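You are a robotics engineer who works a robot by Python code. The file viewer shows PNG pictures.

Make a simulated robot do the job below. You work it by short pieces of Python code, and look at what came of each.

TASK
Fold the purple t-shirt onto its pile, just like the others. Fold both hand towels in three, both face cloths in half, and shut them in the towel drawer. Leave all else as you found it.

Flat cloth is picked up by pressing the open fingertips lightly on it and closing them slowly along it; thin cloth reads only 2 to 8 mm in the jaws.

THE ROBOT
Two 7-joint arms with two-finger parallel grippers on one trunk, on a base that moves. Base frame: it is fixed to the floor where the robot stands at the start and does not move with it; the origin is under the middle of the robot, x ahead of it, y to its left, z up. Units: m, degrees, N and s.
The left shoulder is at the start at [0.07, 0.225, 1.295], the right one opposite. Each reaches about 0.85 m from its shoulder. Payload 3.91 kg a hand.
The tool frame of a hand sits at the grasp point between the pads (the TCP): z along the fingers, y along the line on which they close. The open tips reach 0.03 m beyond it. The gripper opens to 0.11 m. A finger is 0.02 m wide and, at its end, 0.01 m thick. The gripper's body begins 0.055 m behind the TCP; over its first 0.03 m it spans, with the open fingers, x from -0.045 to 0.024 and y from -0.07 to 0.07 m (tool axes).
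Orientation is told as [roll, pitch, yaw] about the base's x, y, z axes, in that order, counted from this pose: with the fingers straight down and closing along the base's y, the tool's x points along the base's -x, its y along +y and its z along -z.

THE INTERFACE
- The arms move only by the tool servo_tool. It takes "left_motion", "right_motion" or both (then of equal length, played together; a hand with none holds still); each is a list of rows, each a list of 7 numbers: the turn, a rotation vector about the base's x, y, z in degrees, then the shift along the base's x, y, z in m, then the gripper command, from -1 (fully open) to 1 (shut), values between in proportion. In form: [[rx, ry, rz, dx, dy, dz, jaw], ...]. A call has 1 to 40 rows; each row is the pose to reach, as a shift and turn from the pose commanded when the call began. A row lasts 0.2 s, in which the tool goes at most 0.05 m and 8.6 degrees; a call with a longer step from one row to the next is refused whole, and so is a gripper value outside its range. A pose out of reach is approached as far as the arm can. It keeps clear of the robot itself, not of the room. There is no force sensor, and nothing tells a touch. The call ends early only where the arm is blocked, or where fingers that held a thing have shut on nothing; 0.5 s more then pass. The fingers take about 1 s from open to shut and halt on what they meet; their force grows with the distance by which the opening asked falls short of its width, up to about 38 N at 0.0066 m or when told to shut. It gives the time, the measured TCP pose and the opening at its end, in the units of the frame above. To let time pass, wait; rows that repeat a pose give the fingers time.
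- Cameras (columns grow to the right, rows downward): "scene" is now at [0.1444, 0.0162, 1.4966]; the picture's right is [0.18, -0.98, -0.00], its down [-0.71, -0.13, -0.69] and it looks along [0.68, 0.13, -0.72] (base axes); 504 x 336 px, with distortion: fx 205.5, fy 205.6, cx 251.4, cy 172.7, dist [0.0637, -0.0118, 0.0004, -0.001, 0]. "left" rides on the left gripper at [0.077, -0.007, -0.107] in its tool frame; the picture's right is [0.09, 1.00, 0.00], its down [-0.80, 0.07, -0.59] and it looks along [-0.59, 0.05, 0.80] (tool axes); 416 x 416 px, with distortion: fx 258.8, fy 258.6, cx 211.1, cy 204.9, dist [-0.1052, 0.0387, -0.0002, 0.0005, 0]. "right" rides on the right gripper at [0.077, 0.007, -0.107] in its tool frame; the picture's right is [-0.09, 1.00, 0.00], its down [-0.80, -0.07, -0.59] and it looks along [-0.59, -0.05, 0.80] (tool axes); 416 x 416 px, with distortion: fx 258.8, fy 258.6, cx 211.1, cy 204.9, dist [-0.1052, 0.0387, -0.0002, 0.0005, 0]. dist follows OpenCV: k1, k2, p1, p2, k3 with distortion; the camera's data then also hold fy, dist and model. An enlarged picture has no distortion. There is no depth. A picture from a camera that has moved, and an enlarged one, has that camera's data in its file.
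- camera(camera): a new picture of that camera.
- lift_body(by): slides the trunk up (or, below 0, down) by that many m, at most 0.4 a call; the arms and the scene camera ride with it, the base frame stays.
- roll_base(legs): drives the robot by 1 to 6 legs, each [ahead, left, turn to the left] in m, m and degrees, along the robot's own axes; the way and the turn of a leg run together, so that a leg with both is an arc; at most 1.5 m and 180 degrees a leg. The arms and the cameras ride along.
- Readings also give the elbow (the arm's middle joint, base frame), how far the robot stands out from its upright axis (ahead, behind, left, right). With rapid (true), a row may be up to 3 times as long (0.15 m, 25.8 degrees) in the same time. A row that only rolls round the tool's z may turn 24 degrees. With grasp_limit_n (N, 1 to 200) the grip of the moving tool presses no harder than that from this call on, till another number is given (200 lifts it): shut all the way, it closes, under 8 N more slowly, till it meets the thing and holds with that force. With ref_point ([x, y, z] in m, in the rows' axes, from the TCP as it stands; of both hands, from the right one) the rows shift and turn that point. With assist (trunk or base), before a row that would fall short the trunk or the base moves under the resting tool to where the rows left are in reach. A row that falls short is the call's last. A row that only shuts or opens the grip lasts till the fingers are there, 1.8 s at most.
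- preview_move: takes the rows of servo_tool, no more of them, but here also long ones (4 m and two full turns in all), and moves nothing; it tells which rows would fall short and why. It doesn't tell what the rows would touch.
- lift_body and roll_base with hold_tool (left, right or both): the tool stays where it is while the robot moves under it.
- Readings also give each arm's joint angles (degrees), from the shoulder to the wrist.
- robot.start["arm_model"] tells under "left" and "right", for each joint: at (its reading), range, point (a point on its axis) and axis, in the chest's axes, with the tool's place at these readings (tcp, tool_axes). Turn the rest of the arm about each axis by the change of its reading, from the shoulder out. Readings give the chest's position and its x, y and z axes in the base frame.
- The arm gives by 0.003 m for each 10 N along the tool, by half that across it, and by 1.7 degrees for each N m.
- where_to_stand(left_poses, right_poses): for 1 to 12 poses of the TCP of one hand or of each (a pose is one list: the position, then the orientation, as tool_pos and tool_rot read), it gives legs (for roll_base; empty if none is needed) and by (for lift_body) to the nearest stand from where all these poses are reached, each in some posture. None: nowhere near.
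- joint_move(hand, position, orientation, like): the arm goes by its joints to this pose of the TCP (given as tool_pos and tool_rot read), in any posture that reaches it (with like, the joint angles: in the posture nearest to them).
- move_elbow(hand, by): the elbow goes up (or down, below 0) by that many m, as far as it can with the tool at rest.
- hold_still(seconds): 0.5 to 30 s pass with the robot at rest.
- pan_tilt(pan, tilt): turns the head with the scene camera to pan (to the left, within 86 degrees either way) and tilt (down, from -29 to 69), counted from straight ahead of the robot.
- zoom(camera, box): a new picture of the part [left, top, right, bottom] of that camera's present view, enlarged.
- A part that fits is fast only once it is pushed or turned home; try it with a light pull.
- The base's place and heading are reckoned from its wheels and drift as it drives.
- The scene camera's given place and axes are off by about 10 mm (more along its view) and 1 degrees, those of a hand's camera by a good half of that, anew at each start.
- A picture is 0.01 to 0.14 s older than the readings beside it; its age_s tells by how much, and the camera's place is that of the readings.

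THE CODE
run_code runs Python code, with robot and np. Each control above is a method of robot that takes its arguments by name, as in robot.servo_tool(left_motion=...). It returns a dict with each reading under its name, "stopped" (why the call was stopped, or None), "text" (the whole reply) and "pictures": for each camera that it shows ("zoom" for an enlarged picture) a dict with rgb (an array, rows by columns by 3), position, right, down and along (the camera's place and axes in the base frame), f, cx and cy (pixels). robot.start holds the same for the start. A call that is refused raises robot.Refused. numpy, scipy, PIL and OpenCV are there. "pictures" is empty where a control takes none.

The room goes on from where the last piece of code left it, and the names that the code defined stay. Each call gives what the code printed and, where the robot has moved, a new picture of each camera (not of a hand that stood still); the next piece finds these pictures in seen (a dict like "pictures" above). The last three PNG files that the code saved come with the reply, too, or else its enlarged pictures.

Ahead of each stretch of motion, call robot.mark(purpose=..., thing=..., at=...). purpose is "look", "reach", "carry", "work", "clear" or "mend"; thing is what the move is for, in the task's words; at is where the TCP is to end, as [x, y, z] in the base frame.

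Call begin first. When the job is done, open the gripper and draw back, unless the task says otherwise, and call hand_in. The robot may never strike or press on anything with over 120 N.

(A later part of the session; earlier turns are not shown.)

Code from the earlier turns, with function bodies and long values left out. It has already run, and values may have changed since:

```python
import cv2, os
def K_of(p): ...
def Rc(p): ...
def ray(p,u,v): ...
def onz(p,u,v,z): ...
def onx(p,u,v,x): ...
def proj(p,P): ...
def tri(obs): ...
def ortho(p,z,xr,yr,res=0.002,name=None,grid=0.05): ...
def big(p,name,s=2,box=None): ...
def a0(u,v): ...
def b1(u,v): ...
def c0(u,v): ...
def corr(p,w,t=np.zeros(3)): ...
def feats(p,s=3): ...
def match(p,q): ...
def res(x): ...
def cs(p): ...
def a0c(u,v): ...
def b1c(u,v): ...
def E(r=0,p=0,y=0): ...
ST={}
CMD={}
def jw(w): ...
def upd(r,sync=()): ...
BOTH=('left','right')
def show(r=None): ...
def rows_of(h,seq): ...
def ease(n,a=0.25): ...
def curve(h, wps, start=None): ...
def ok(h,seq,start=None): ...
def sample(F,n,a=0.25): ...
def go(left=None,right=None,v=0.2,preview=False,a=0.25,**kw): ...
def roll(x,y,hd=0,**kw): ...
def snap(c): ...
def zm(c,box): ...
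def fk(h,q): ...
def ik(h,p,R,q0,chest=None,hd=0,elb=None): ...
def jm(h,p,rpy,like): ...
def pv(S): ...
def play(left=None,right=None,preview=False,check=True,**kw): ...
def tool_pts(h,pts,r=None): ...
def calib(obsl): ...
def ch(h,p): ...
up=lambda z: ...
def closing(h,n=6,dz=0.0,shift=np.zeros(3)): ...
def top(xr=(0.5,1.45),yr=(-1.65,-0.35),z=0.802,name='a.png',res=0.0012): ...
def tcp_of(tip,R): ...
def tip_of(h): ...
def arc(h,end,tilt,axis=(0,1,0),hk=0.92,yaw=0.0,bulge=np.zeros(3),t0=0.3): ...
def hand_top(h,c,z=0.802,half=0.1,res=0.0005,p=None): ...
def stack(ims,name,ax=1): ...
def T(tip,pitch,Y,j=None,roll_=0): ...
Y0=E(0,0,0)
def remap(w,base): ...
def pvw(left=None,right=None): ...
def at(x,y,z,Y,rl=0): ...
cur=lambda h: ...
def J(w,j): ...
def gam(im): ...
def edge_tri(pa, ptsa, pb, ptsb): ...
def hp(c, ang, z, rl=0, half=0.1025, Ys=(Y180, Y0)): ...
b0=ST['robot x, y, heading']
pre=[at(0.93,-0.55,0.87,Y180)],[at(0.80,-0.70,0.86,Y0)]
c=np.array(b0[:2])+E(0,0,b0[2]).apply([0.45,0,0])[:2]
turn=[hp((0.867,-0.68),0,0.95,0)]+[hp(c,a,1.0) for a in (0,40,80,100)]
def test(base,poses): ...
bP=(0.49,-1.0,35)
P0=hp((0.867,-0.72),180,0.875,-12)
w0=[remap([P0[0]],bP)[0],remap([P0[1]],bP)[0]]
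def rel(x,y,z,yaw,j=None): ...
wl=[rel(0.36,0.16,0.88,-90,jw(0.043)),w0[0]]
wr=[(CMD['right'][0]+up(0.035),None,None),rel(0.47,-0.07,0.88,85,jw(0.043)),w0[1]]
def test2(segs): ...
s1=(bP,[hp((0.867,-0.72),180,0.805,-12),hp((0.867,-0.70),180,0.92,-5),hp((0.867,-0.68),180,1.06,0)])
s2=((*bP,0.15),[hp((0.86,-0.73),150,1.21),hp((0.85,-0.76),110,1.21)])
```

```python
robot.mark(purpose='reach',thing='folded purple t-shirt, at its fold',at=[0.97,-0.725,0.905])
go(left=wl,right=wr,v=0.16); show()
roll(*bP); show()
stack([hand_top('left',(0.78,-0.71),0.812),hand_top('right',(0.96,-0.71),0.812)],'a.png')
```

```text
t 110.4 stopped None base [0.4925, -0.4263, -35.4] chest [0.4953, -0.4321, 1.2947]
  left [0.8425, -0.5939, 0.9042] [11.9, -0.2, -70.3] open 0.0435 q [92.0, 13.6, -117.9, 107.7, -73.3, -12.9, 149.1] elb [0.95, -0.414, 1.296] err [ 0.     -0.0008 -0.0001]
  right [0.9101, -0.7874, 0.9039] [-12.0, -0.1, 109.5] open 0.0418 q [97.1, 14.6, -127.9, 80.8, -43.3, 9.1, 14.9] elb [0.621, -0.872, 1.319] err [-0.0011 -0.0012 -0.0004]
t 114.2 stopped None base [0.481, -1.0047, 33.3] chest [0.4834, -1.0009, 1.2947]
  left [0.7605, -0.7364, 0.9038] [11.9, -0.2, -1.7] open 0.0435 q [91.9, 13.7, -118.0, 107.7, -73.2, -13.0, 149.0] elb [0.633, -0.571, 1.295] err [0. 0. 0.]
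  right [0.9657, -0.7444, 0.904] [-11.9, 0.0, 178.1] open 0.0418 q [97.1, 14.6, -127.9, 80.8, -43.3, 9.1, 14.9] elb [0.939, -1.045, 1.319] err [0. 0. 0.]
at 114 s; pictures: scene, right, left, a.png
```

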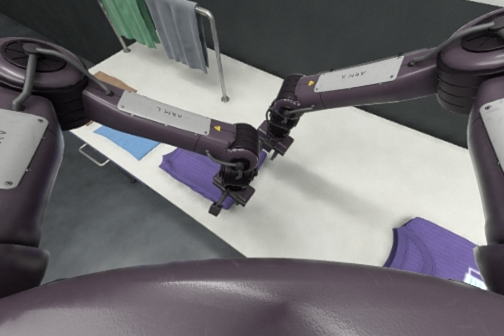

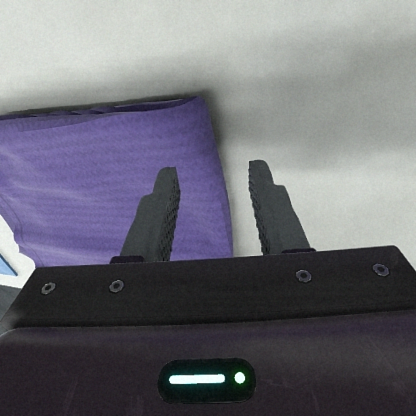

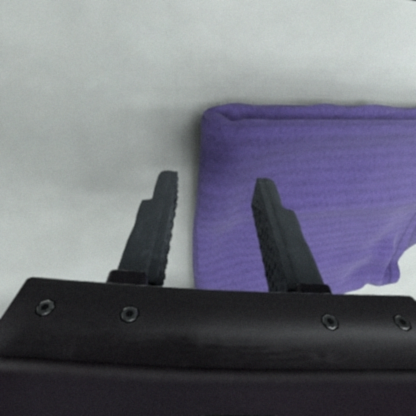

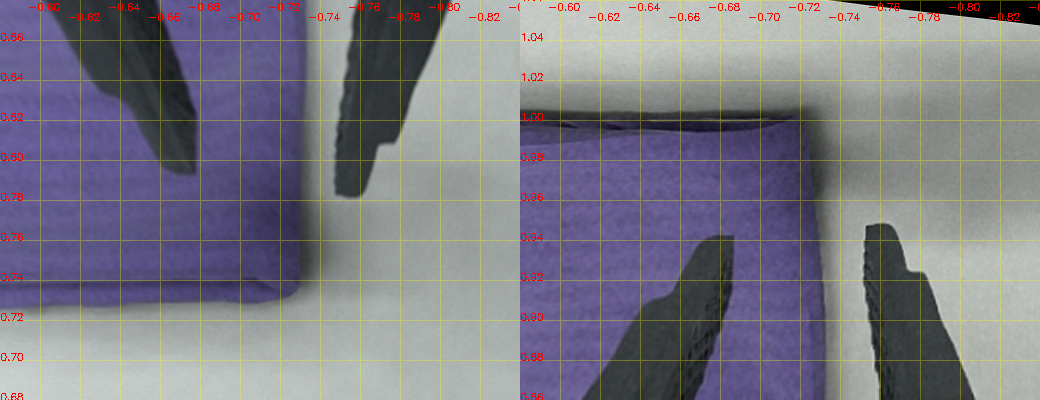

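```python
YRf=E(0,0,180)
try:
    go(left=[at(0.765,-0.716,0.835,Y0,12),at(0.765,-0.716,0.8045,Y0,12)],right=[J(at(0.97,-0.713,0.835,YRf,12),jw(0.043)),at(0.97,-0.713,0.8045,YRf,12)],v=0.06,a=0.4); show()
    stack([gam(zm('left',[130,100,300,270])['rgb']),gam(zm('right',[130,90,300,260])['rgb'])],'a.png')
    robot.mark(purpose='work',thing='folded purple t-shirt, pinch the fold',at=[0.97,-0.70,0.836])
    play(left=closing('left',6,0.002,[0,0.015,0]),right=closing('right',6,0.002,[0,0.015,0])); show()
    stack([gam(zm('left',[130,100,300,270])['rgb']),gam(zm('right',[130,90,300,260])['rgb'])],'b.png')
except RuntimeError as e: print(e)
```

```text
t 115.8 stopped None base [0.4811, -1.0049, 33.3] chest [0.4832, -1.002, 1.2947]
  left [0.7652, -0.7225, 0.8361] [12.0, 0.0, -0.1] open 0.0435 q [84.0, 12.6, -122.7, 97.6, -66.5, -17.7, 142.8] elb [0.634, -0.577, 1.253] err [ 0.0002 -0.0003  0.0023]
  right [0.9701, -0.7197, 0.8358] [-12.2, 0.1, 180.0] open 0.0419 q [85.5, 7.4, -127.4, 64.4, -40.8, 9.6, 7.6] elb [0.922, -1.012, 1.259] err [ 0.0001 -0.0005  0.002 ]
t 117.8 stopped None base [0.4811, -1.0049, 33.3] chest [0.4831, -1.0027, 1.2948]
  left [0.7665, -0.7088, 0.8381] [12.1, -0.2, 0.0] open 0.0087 q [85.3, 14.1, -123.8, 97.8, -65.1, -17.0, 141.3] elb [0.629, -0.57, 1.26] err [ 0.0015 -0.0016  0.0023]
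  right [0.9702, -0.705, 0.8373] [-12.1, 0.1, -180.0] open 0.0074 q [84.8, 4.5, -127.3, 60.2, -41.6, 11.4, 7.4] elb [0.914, -0.999, 1.256] err [ 0.0002 -0.0008  0.0015]
at 118 s; pictures: scene, right, left, a.png, b.png
```

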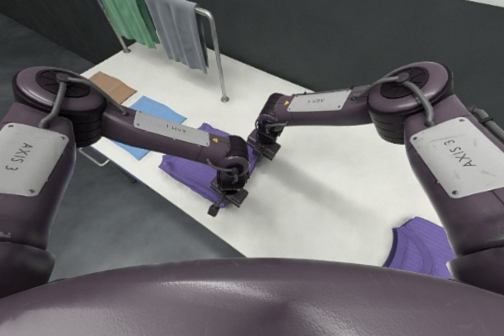

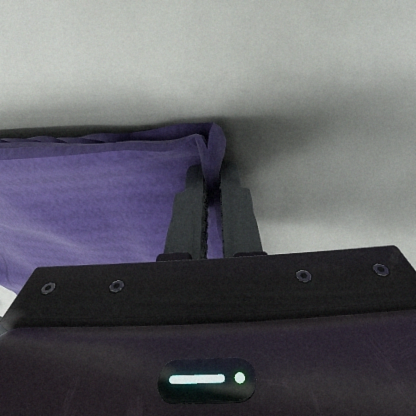

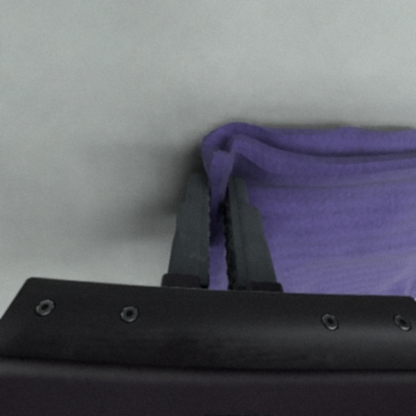

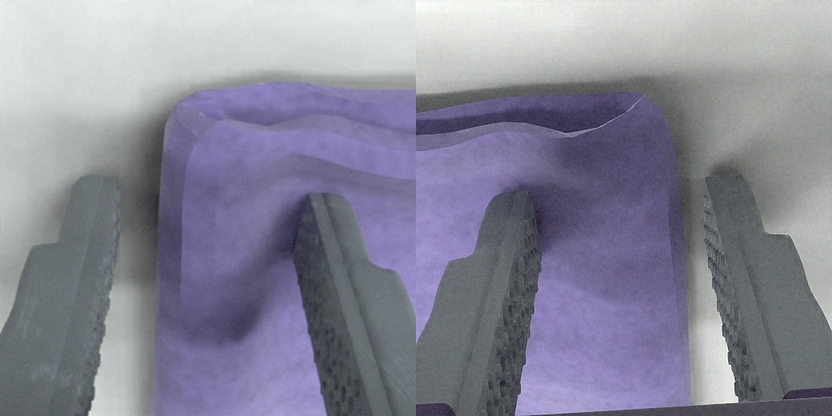

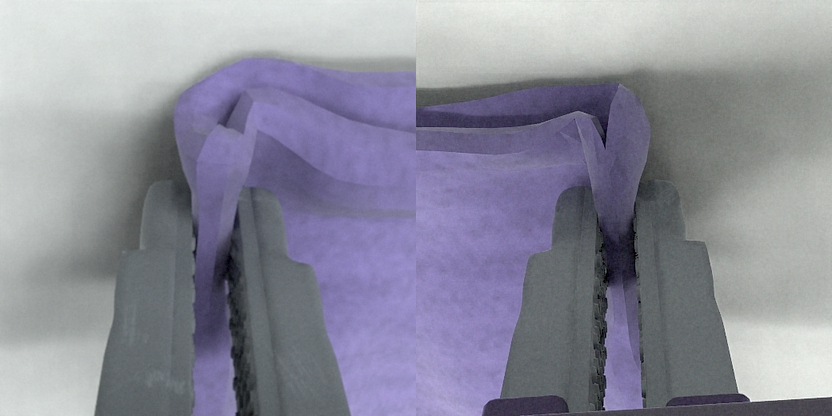

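```python
robot.mark(purpose='carry',thing='folded purple t-shirt, to its pile',at=[0.97,-0.67,1.24])
try:
    go(left=[at(0.765,-0.692,0.90,Y0,8),at(0.765,-0.665,1.06,Y0,0)],right=[at(0.97,-0.69,0.90,YRf,8),at(0.97,-0.665,1.06,YRf,0)],v=0.12); show()
    if min(ST['left_opening'],ST['right_opening'])>0.005:
        upd(robot.lift_body(by=0.145),BOTH); show()
    big({'rgb':gam(zm('scene',[150,90,360,260])['rgb'])},'a.png',2)
except RuntimeError as e: print(e)
```

```text
t 121.2 stopped None base [0.4811, -1.0048, 33.3] chest [0.4834, -1.0005, 1.2944]
  left [0.7659, -0.6655, 1.09] [0.1, 0.2, 0.0] open 0.0077 q [122.9, 33.7, -116.5, 115.8, -72.0, 21.0, 135.9] elb [0.518, -0.529, 1.428] err [ 0.0009 -0.0005  0.    ]
  right [0.9702, -0.665, 1.09] [-0.4, 0.0, -180.0] open 0.0072 q [111.0, -9.6, -125.2, 49.5, -72.7, 40.3, 2.1] elb [0.857, -0.948, 1.389] err [0.0002 0.     0.    ]
t 123.8 stopped None base [0.4811, -1.0049, 33.3] chest [0.4842, -0.9997, 1.4382]
  left [0.7656, -0.6651, 1.2339] [0.0, 0.2, 0.0] open 0.0077 q [123.2, 33.7, -116.7, 116.1, -71.8, 21.1, 136.1] elb [0.517, -0.53, 1.573] err [0. 0. 0.]
  right [0.9706, -0.6644, 1.2339] [-0.2, -0.1, -180.0] open 0.0072 q [110.9, -9.8, -125.2, 49.1, -73.1, 40.5, 1.7] elb [0.856, -0.947, 1.532] err [0. 0. 0.]
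at 124 s; pictures: scene, right, left, a.png
```

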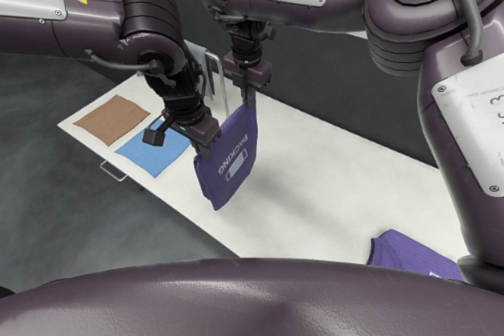

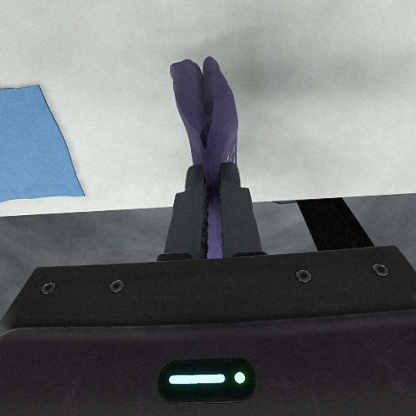

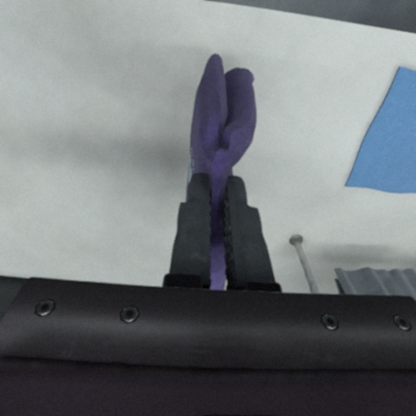

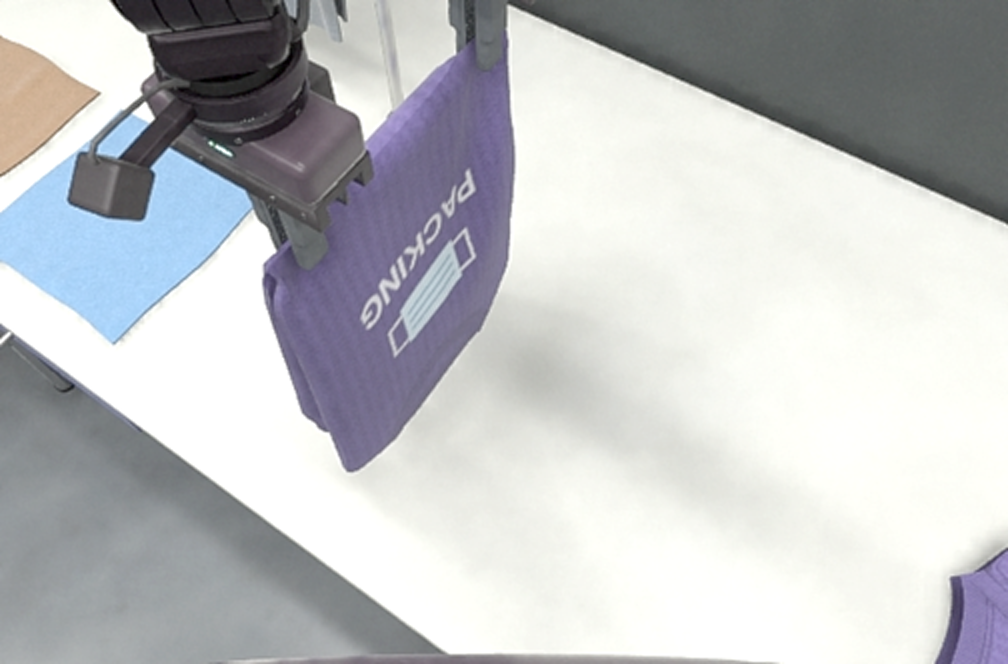

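```python
bQ=(0.54,-0.92,-35)
bx,by,bh=ST['robot x, y, heading']
c1=np.array([bx,by])+E(0,0,bh-bQ[2]).apply([0.917-bQ[0],-1.11-bQ[1],0])[:2]; a1=bh-bQ[2]
c0=np.array([0.868,-0.665]); cm=np.array([0.868,-0.735])
def rig(i):
    def f(t):
        c=(1-t)**2*c0+2*t*(1-t)*cm+t*t*c1
        p,R,_=hp(c,180+(a1-180)*t,1.204)[i]; return p,R,1.0
    return f
S=sample({'left':rig(0),'right':rig(1)},22)
try:
    play(**S); show()
    roll(*bQ); show()
except RuntimeError as e: print(e)
```

```text
t 130.3 stopped None base [0.4811, -1.0048, 33.3] chest [0.4836, -1.001, 1.4388]
  left [0.8351, -0.6306, 1.2349] [0.2, -0.2, -111.4] open 0.0073 q [126.5, 22.1, -128.6, 98.6, -61.8, 29.7, 18.0] elb [0.558, -0.5669, 1.598] err [ 0.0002 -0.001   0.0009]
  right [0.7586, -0.8212, 1.2349] [0.2, 0.2, 68.5] open 0.0068 q [119.1, 14.2, -103.4, 120.8, -70.2, 21.2, 161.5] elb [0.909, -1.059, 1.579] err [-0.0005 -0.0011  0.0009]
t 133.9 stopped None base [0.5381, -0.9283, -36.8] chest [0.5422, -0.9252, 1.4389]
  left [1.0114, -1.1265, 1.2353] [0.3, -0.2, 178.9] open 0.0072 q [126.6, 22.1, -128.6, 98.7, -61.8, 29.6, 18.1] elb [0.975, -0.845, 1.598] err [0. 0. 0.]
  right [0.8064, -1.1206, 1.2357] [0.2, 0.2, -1.2] open 0.0067 q [119.2, 14.2, -103.3, 120.7, -70.3, 21.3, 161.6] elb [0.636, -1.344, 1.579] err [0. 0. 0.]
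at 134 s; pictures: scene, right, left
```

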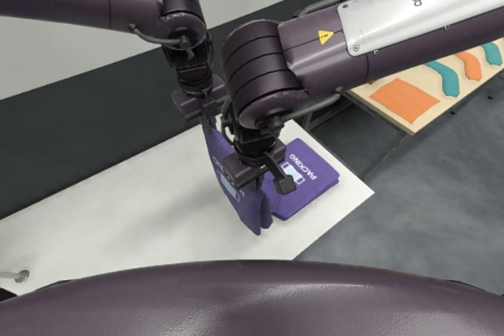

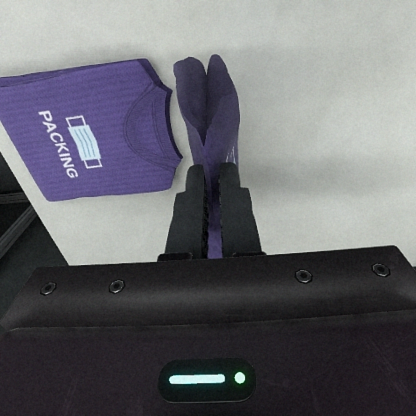

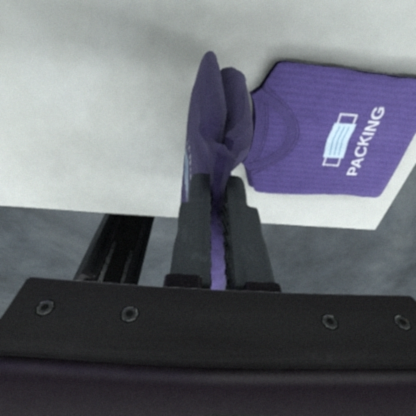

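```python
L=ch('left',zm('left',[216,30,416,230]));R_=ch('right',zm('right',[0,30,200,230]));Z=cs(zm('scene',[215,120,365,245]))
stack([gam(ortho(p,0.834,(0.72,1.12),(-1.62,-1.12),0.0012,None,0.05)) for p in(L,R_,Z)],'a.png')
stack([gam(cv2.resize(L['rgb'],None,fx=1.4,fy=1.4)),gam(cv2.resize(R_['rgb'],None,fx=1.4,fy=1.4))],'b.png'); big({'rgb':gam(Z['rgb'])},'c.png',2)
```

```text
at 136 s; pictures: a.png, b.png, c.png
```

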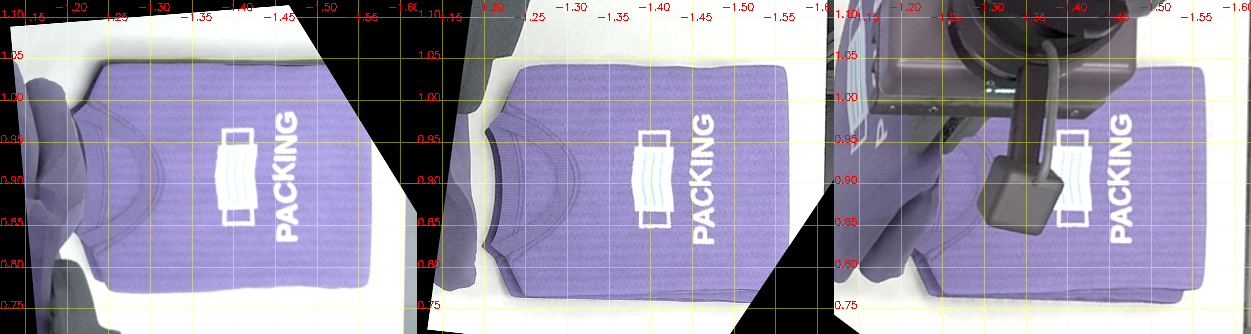

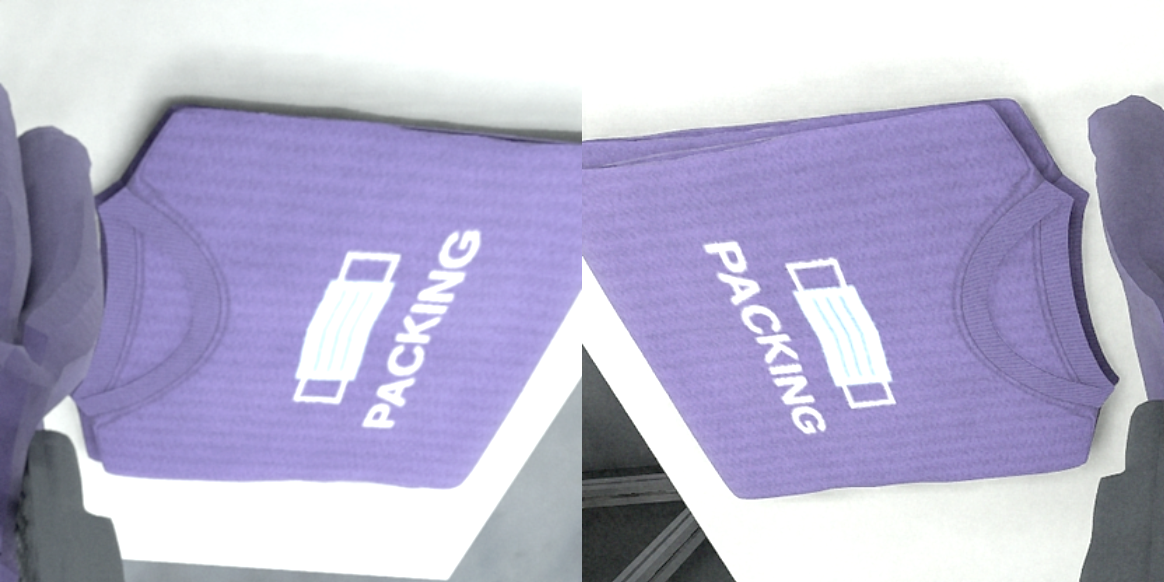

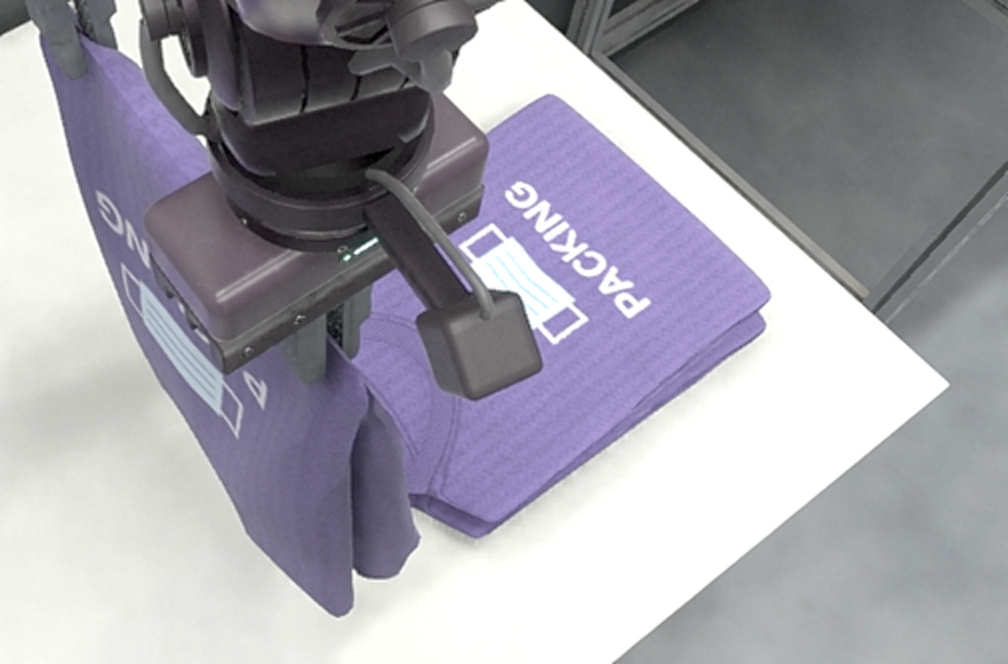

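```python
XC=0.907
def two(lst):
    s=[hp((XC,y),0,z,rl) for y,z,rl in lst]; return dict(left=[x[0] for x in s],right=[x[1] for x in s])
robot.mark(purpose='carry',thing='folded purple t-shirt, onto its pile',at=[1.01,-1.535,0.888])
try:
    go(**two([(-1.172,1.175,0),(-1.21,1.135,0),(-1.255,1.10,0)]),v=0.07); show()
    big({'rgb':gam(zm('scene',[215,120,365,245])['rgb'])},'c.png',2)
except RuntimeError as e: print(e)
```

```text
t 139.7 stopped None base [0.5381, -0.9283, -36.8] chest [0.5424, -0.9275, 1.4388]
  left [1.0096, -1.2552, 1.1299] [-0.1, 0.2, -179.9] open 0.0072 q [103.3, -1.7, -126.5, 62.3, -62.2, 28.0, 13.5] elb [0.949, -0.979, 1.496] err [ 0.0001 -0.0002 -0.0001]
  right [0.8052, -1.2561, 1.1298] [0.1, 0.0, 0.0] open 0.0067 q [110.3, 28.4, -122.3, 114.3, -62.6, 7.2, 136.0] elb [0.591, -1.402, 1.523] err [ 0.0007 -0.0011 -0.0002]
at 140 s; pictures: scene, right, left, c.png
```

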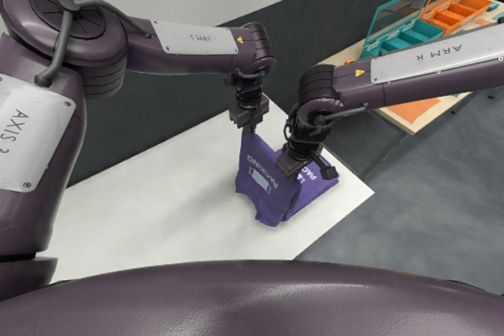

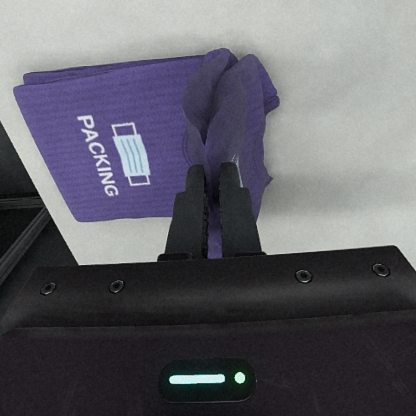

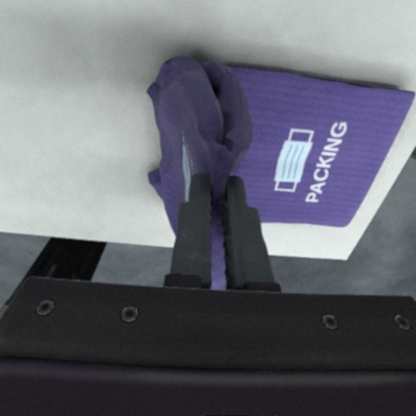

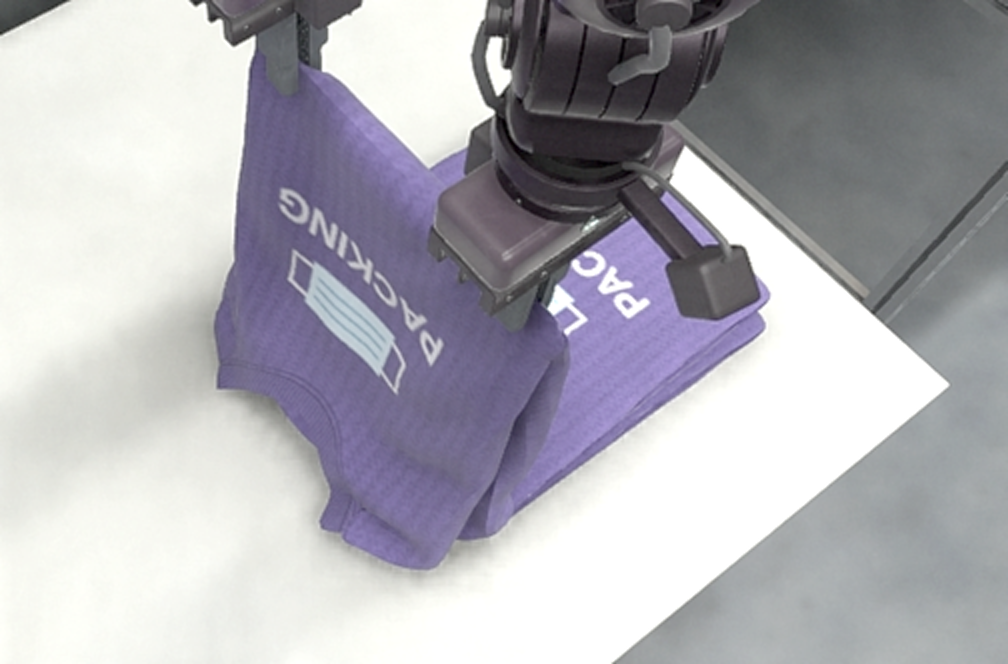

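```python
bx,by,bh=ST['robot x, y, heading']
roll(bx+0.002,by-0.135,bh); show()
big({'rgb':gam(zm('scene',[195,120,345,255])['rgb'])},'c.png',2)
```

```text
t 142.0 stopped None base [0.5384, -1.0618, -36.5] chest [0.544, -1.0697, 1.4387]
  left [1.0102, -1.3979, 1.1294] [-0.2, 0.0, 180.0] open 0.0072 q [103.3, -1.5, -126.5, 62.3, -62.2, 28.1, 13.4] elb [0.951, -1.119, 1.496] err [0. 0. 0.]
  right [0.805, -1.3978, 1.1292] [0.2, 0.0, -0.2] open 0.0067 q [110.3, 28.4, -122.2, 114.5, -62.6, 7.2, 136.2] elb [0.591, -1.541, 1.523] err [0. 0. 0.]
at 142 s; pictures: scene, right, left, c.png
```

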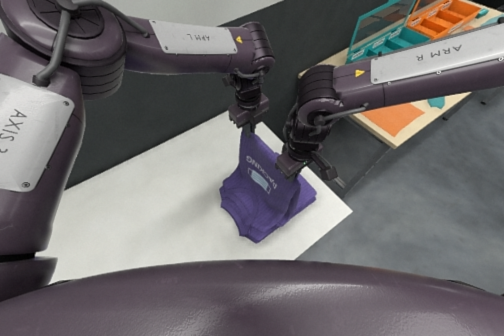

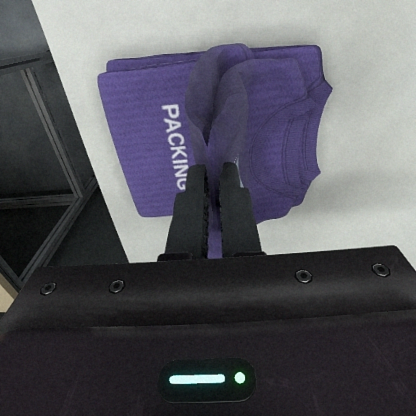

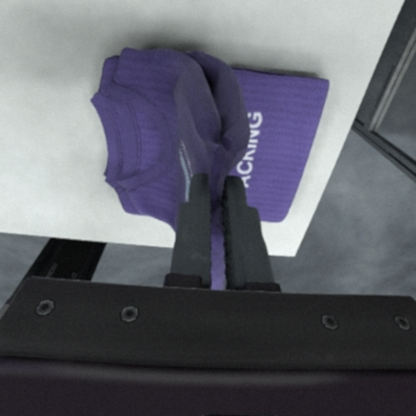

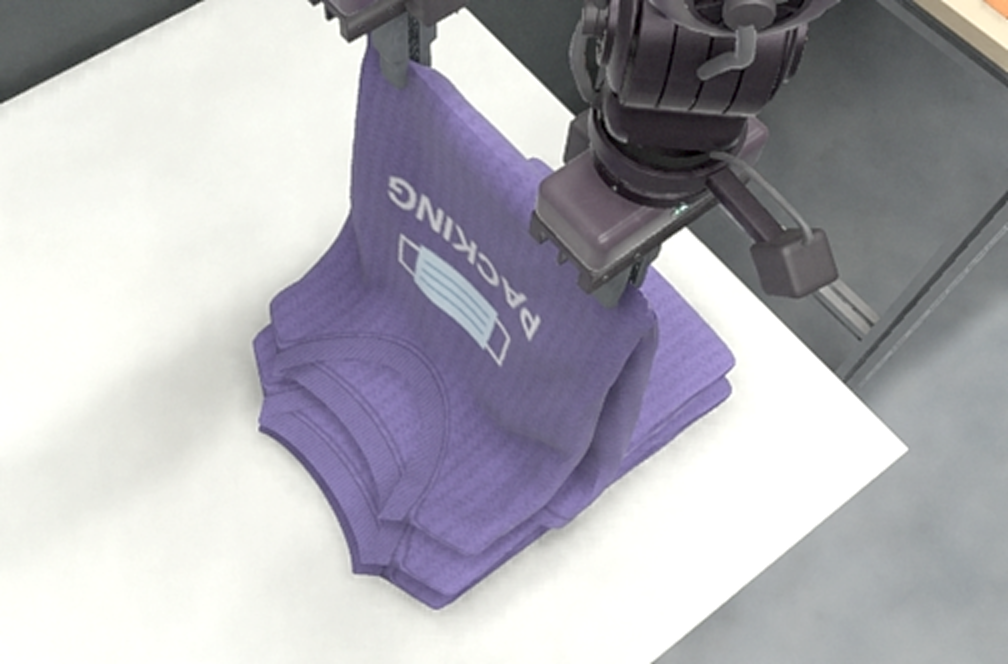

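```python
robot.mark(purpose='mend',thing='folded purple t-shirt, line its collar up with the pile',at=[1.01,-1.30,1.135])
try:
    go(**two([(-1.35,1.108,0),(-1.295,1.105,0)]),v=0.06); show()
    Z=cs(zm('scene',[195,120,345,255]));big({'rgb':gam(Z['rgb'])},'c.png',2)
    L=ch('left',zm('left',[100,20,330,250]));R_=ch('right',zm('right',[100,20,330,250]))
    stack([gam(cv2.resize(L['rgb'],None,fx=1.4,fy=1.4)),gam(cv2.resize(R_['rgb'],None,fx=1.4,fy=1.4))],'b.png')
except RuntimeError as e: print(e)
```

```text
t 145.3 stopped None base [0.5385, -1.0615, -36.5] chest [0.5444, -1.0653, 1.4388]
  left [1.0094, -1.2934, 1.136] [0.0, 0.0, -180.0] open 0.0072 q [108.6, 18.7, -124.0, 90.0, -62.1, 17.4, 17.2] elb [1.0, -1.025, 1.521] err [-0.0001  0.0016  0.001 ]
  right [0.805, -1.2931, 1.1357] [0.0, 0.1, 0.0] open 0.0067 q [107.8, 15.4, -114.7, 118.3, -64.8, 5.9, 153.7] elb [0.649, -1.503, 1.5211] err [0.0005 0.0019 0.0007]
at 145 s; pictures: scene, right, left, c.png, b.png
```

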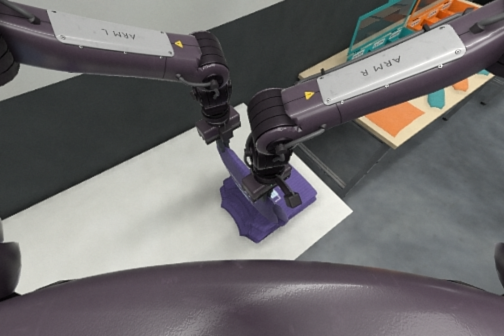

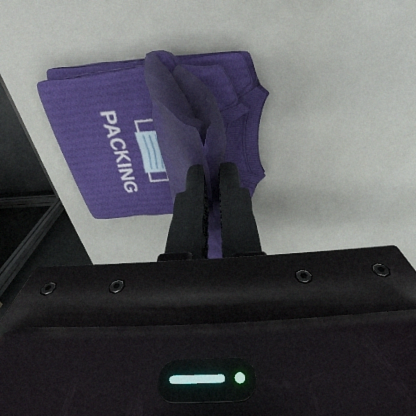

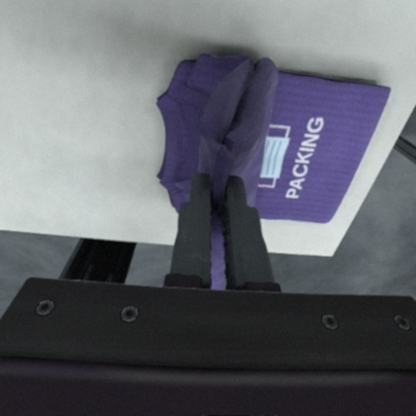

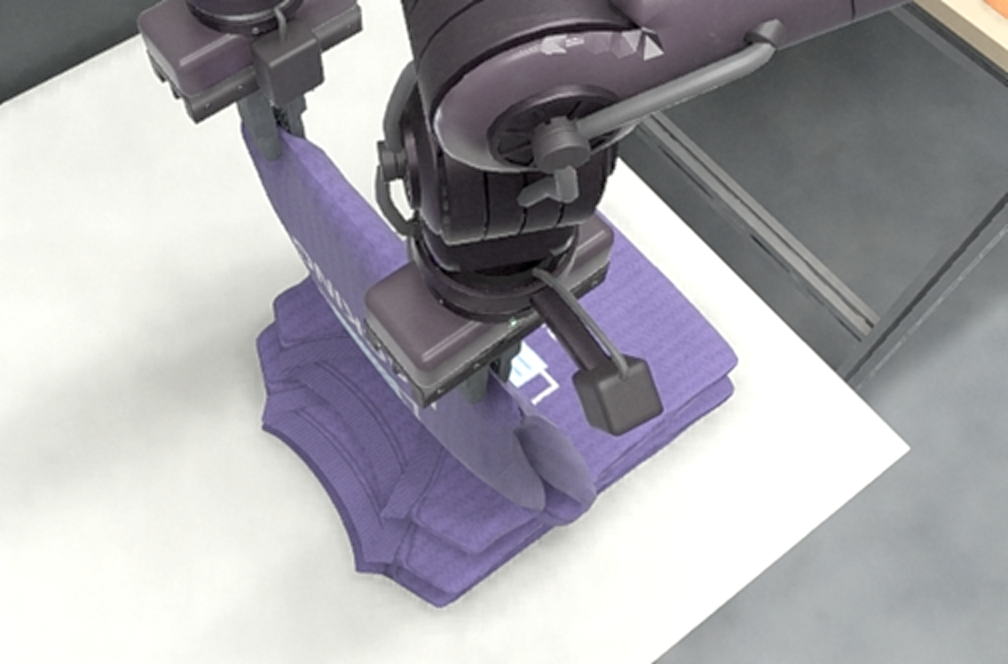

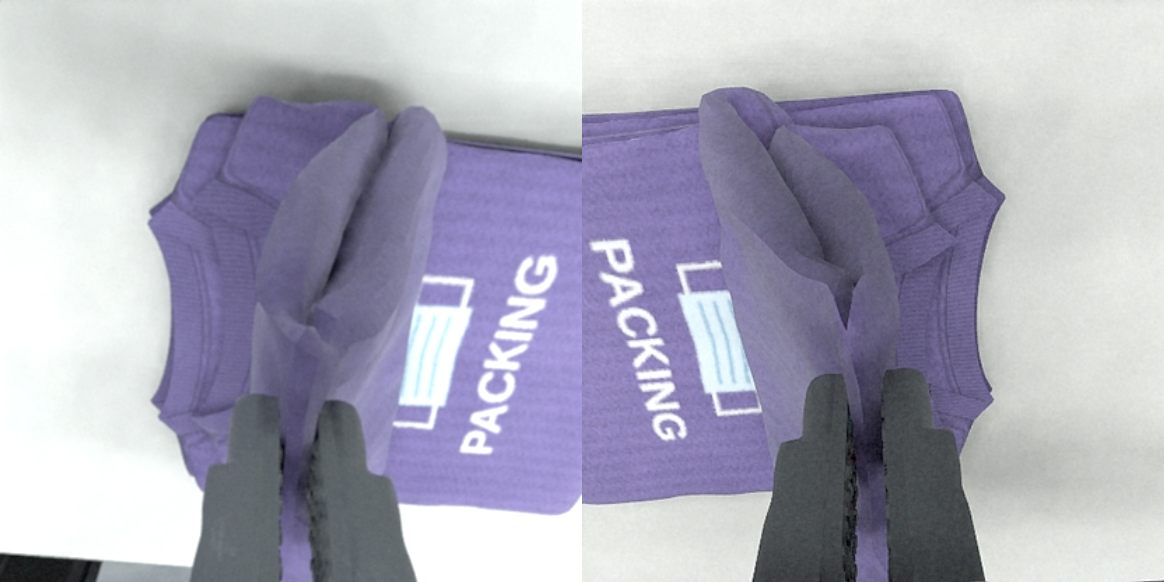

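```python
try:
    go(**two([(-1.275,1.17,0),(-1.235,1.215,0),(-1.175,1.208,0),(-1.178,1.172,0),(-1.21,1.135,0),(-1.255,1.10,0),(-1.325,1.095,0)]),v=0.07); show()
    Z=cs(zm('scene',[195,120,345,255]));big({'rgb':gam(Z['rgb'])},'c.png',2)
    L=ch('left',zm('left',[70,20,300,250]));R_=ch('right',zm('right',[120,20,350,250]))
    stack([gam(cv2.resize(L['rgb'],None,fx=1.4,fy=1.4)),gam(cv2.resize(R_['rgb'],None,fx=1.4,fy=1.4))],'b.png')
except RuntimeError as e: print(e)
```

```text
t 151.5 stopped None base [0.5385, -1.0615, -36.5] chest [0.5443, -1.0656, 1.439]
  left [1.0095, -1.3233, 1.1259] [-0.1, -0.1, 180.0] open 0.0072 q [105.7, 13.2, -123.5, 82.3, -62.2, 18.8, 16.1] elb [0.991, -1.054, 1.509] err [0.     0.0017 0.0009]
  right [0.8044, -1.3239, 1.1257] [0.0, 0.1, 0.0] open 0.0067 q [109.9, 18.3, -120.2, 117.7, -60.7, 6.1, 149.2] elb [0.635, -1.511, 1.529] err [-0.0001  0.0011  0.0007]
at 152 s; pictures: scene, right, left, c.png, b.png
```

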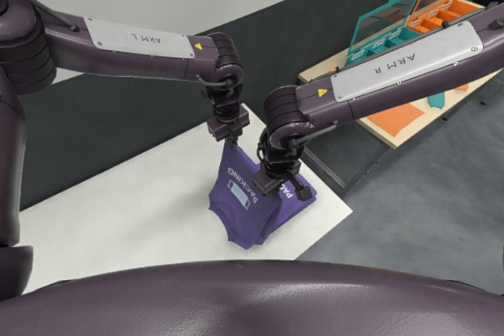

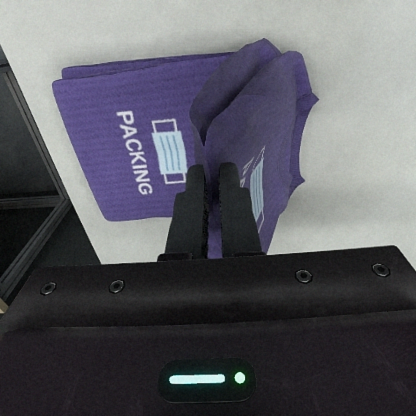

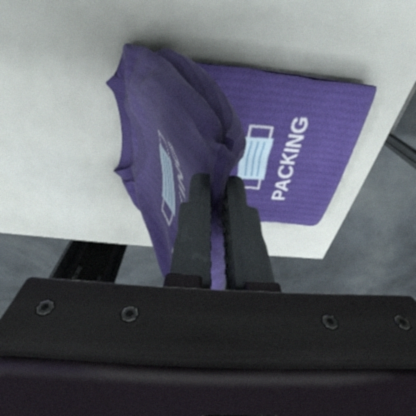

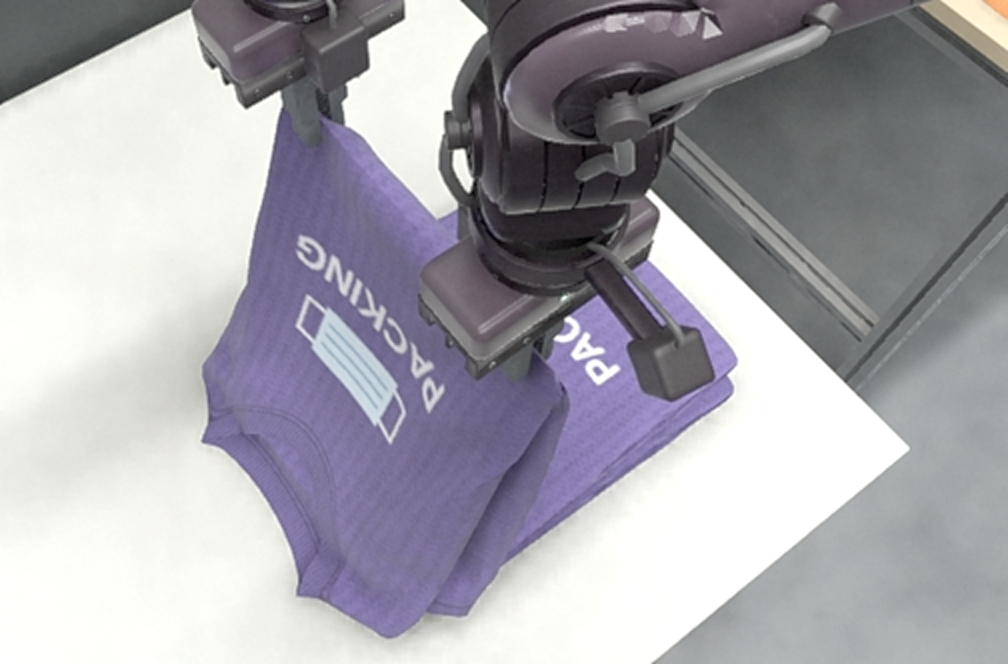

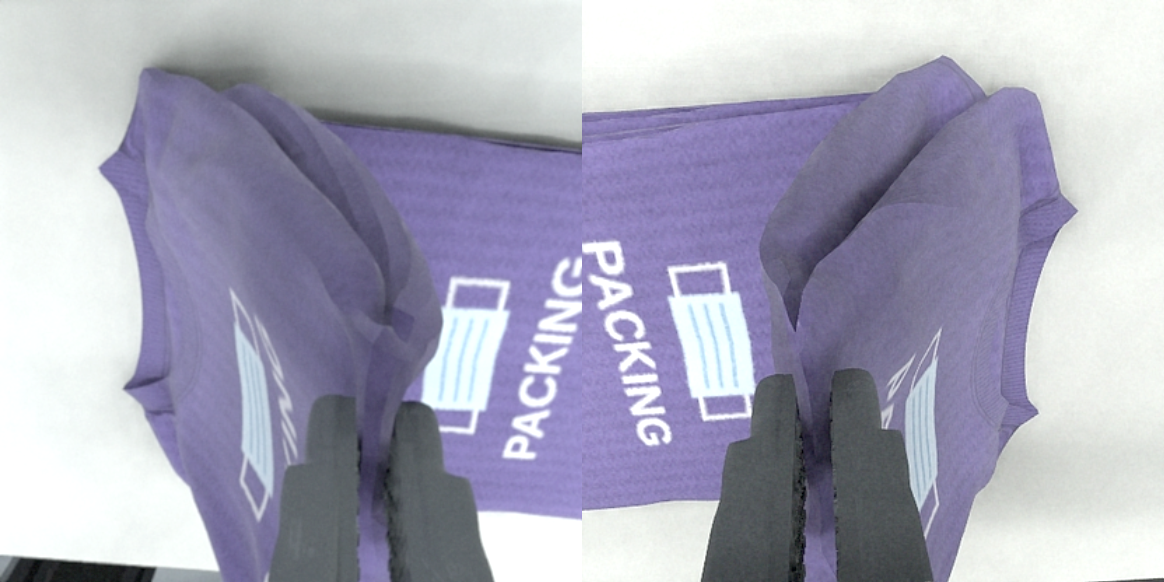

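```python
k=1/1.4
print('far tip',tri([(L,99*k,168*k),(R_,(1037-582)*k,412*k),(Z,101,220.5)]),'near tip',tri([(L,123*k,389*k),(R_,(1077-582)*k,211*k),(Z,148.5,298)]))
try:
    go(**two([(-1.36,1.075,2),(-1.385,1.04,2)]),v=0.06); show()
    Z=cs(zm('scene',[195,120,345,255]));big({'rgb':gam(Z['rgb'])},'c.png',2)
    L=ch('left',zm('left',[20,0,280,260]));R_=ch('right',zm('right',[140,0,400,260]))
    stack([gam(cv2.resize(L['rgb'],None,fx=1.4,fy=1.4)),gam(cv2.resize(R_['rgb'],None,fx=1.4,fy=1.4))],'b.png')
except RuntimeError as e: print(e)
```

```text
far tip (array([ 0.9984, -1.163 ,  0.8012]), [0.001075046353905717, 0.0031974088708435966, 0.002570908666397949]) near tip (array([ 0.8433, -1.1575,  0.8038]), [0.0015299276425733495, 0.0031907516183905726, 0.0019073779165043267])
t 154.3 stopped None base [0.5385, -1.0615, -36.5] chest [0.544, -1.0666, 1.4347]
  left [1.0093, -1.3843, 1.0704] [-1.7, 0.1, -179.9] open 0.0072 q [95.6, -2.0, -126.0, 58.3, -62.5, 23.1, 10.8] elb [0.953, -1.124, 1.452] err [-0.0002  0.0017  0.0004]
  right [0.8045, -1.3851, 1.0708] [1.9, 0.0, 0.0] open 0.0067 q [105.5, 24.6, -128.3, 111.0, -54.3, 3.5, 135.7] elb [0.612, -1.535, 1.497] err [0.     0.0009 0.0008]
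at 154 s; pictures: scene, right, left, c.png, b.png
```

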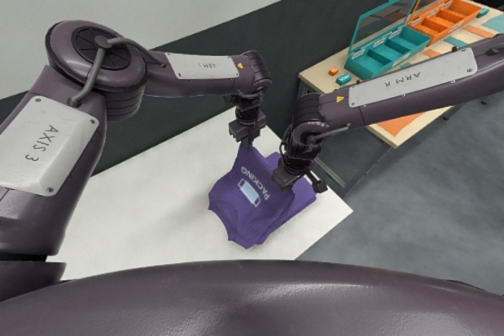

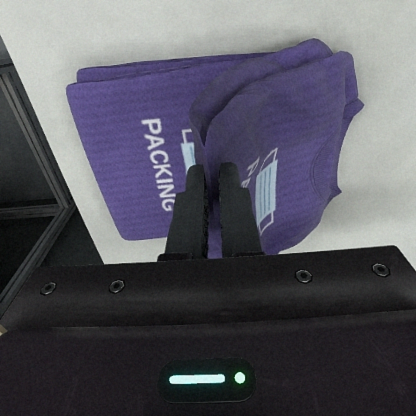

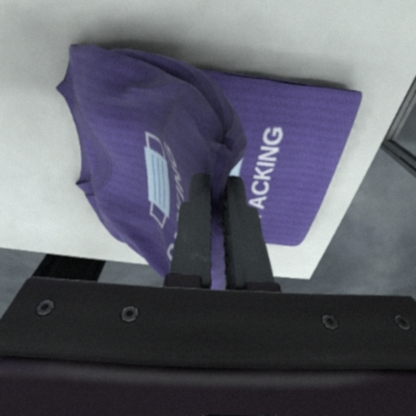

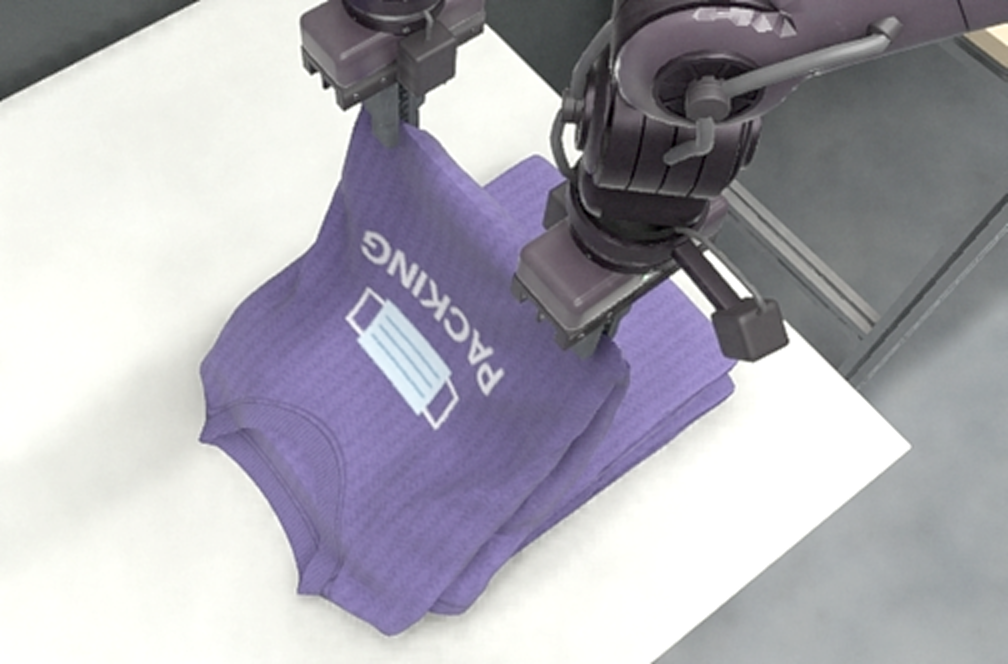

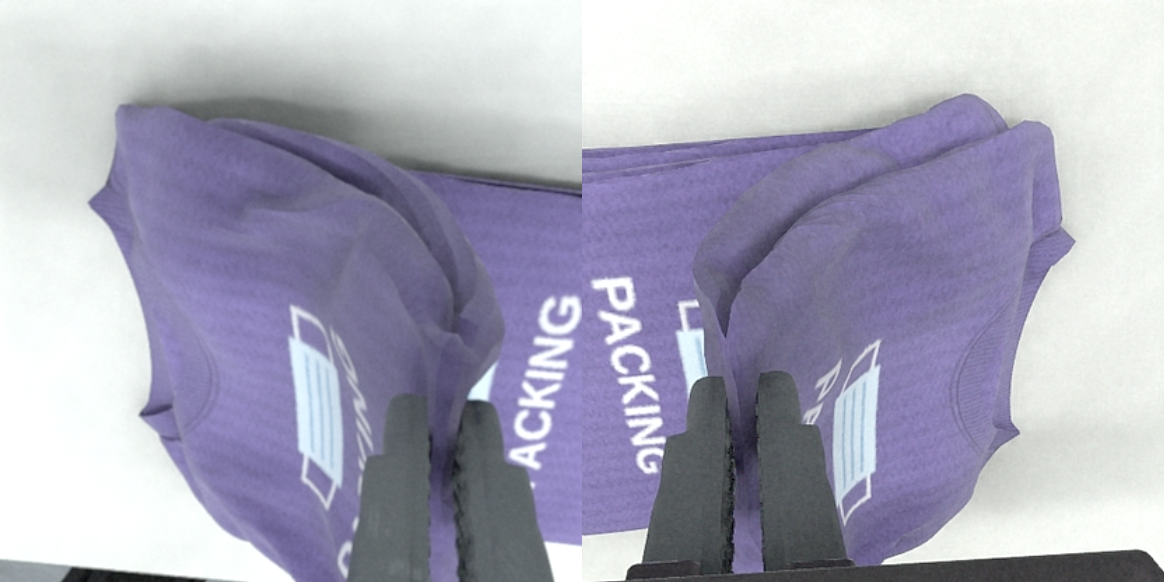

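```python
robot.mark(purpose='carry',thing='folded purple t-shirt, onto its pile',at=[1.01,-1.535,0.888])
bx,by,bh=ST['robot x, y, heading']
roll(bx,-1.265,bh,hold_tool='both'); show()
upd(robot.lift_body(by=-0.11,hold_tool='both'),BOTH); show()
L=ch('left',snap('left'));R_=ch('right',snap('right'));Z=cs(zm('scene',[130,120,330,270]))
stack([gam(ortho(p,0.834,(0.72,1.12),(-1.62,-1.12),0.0012,None,0.05)) for p in(L,R_,Z)],'a.png')
go(**two([(-1.42,1.035,3),(-1.49,0.95,8),(-1.528,0.86,14)]),preview=True)
```

```text
t 159.6 stopped None base [0.5337, -1.266, -36.9] chest [0.5399, -1.2666, 1.4373]
  left [1.0061, -1.3831, 1.0701] [-1.7, 0.0, 179.9] open 0.0072 q [104.2, 35.7, -128.9, 104.7, -59.4, 3.9, 12.9] elb [1.021, -1.146, 1.487] err [0. 0. 0.]
  right [0.801, -1.3842, 1.0706] [1.8, 0.0, -0.2] open 0.0067 q [97.4, -4.3, -115.7, 109.8, -61.1, -1.3, 165.2] elb [0.716, -1.632, 1.467] err [0. 0. 0.]
t 161.7 stopped None base [0.5337, -1.2661, -36.9] chest [0.5393, -1.266, 1.3278]
  left [1.006, -1.3828, 1.0709] [-1.6, 0.0, 179.9] open 0.0072 q [117.6, 39.7, -123.1, 111.1, -70.5, 14.4, 14.4] elb [1.008, -1.115, 1.43] err [0. 0. 0.]
  right [0.8011, -1.3842, 1.071] [1.8, 0.0, -0.2] open 0.0067 q [108.8, 0.9, -101.7, 116.8, -69.6, 11.8, 169.6] elb [0.692, -1.646, 1.421] err [0. 0. 0.]
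every row is in reach
at 162 s; pictures: scene, right, left, a.png
```

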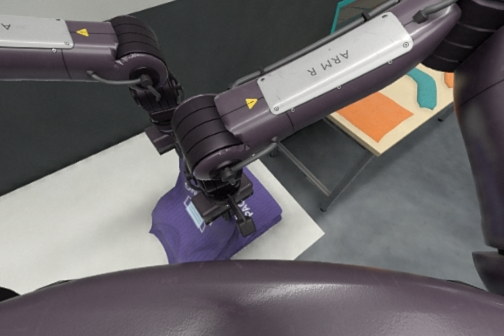

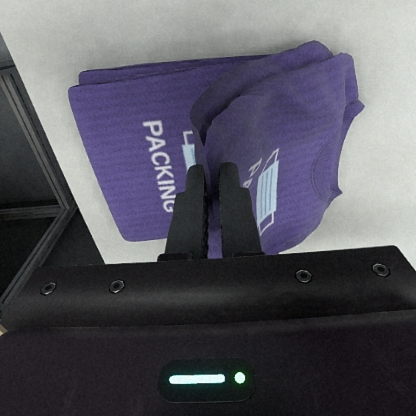

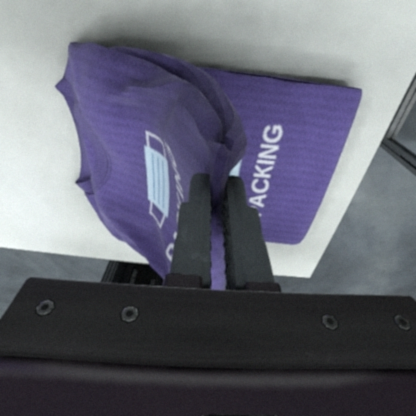

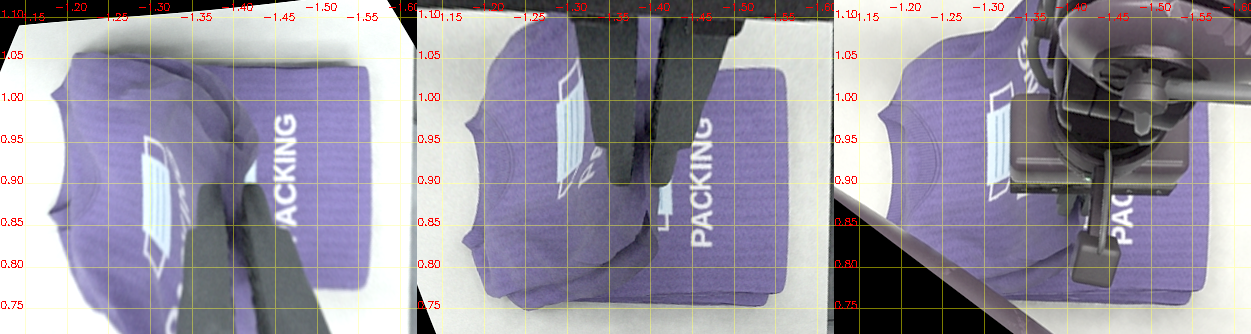

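```python
XC=0.903
try:
    go(**two([(-1.42,1.035,3),(-1.485,0.95,8),(-1.526,0.862,14)]),v=0.07); show()
    Z=cs(zm('scene',[130,130,330,270]));big({'rgb':gam(Z['rgb'])},'c.png',2)
except RuntimeError as e: print(e)
```

```text
t 166.5 stopped None base [0.5337, -1.2661, -36.9] chest [0.5384, -1.2685, 1.3271]
  left [1.0048, -1.5354, 0.8907] [-13.8, 0.0, 179.9] open 0.0072 q [84.9, -8.3, -132.6, 45.0, -69.3, 25.6, 3.6] elb [0.924, -1.348, 1.288] err [-0.0007 -0.0021 -0.0004]
  right [0.7998, -1.5333, 0.8904] [13.7, 0.0, 0.1] open 0.0067 q [89.7, 24.0, -125.3, 102.8, -46.5, 2.7, 129.1] elb [0.615, -1.74, 1.314] err [-0.0007 -0.     -0.0007]
at 167 s; pictures: scene, right, left, c.png
```

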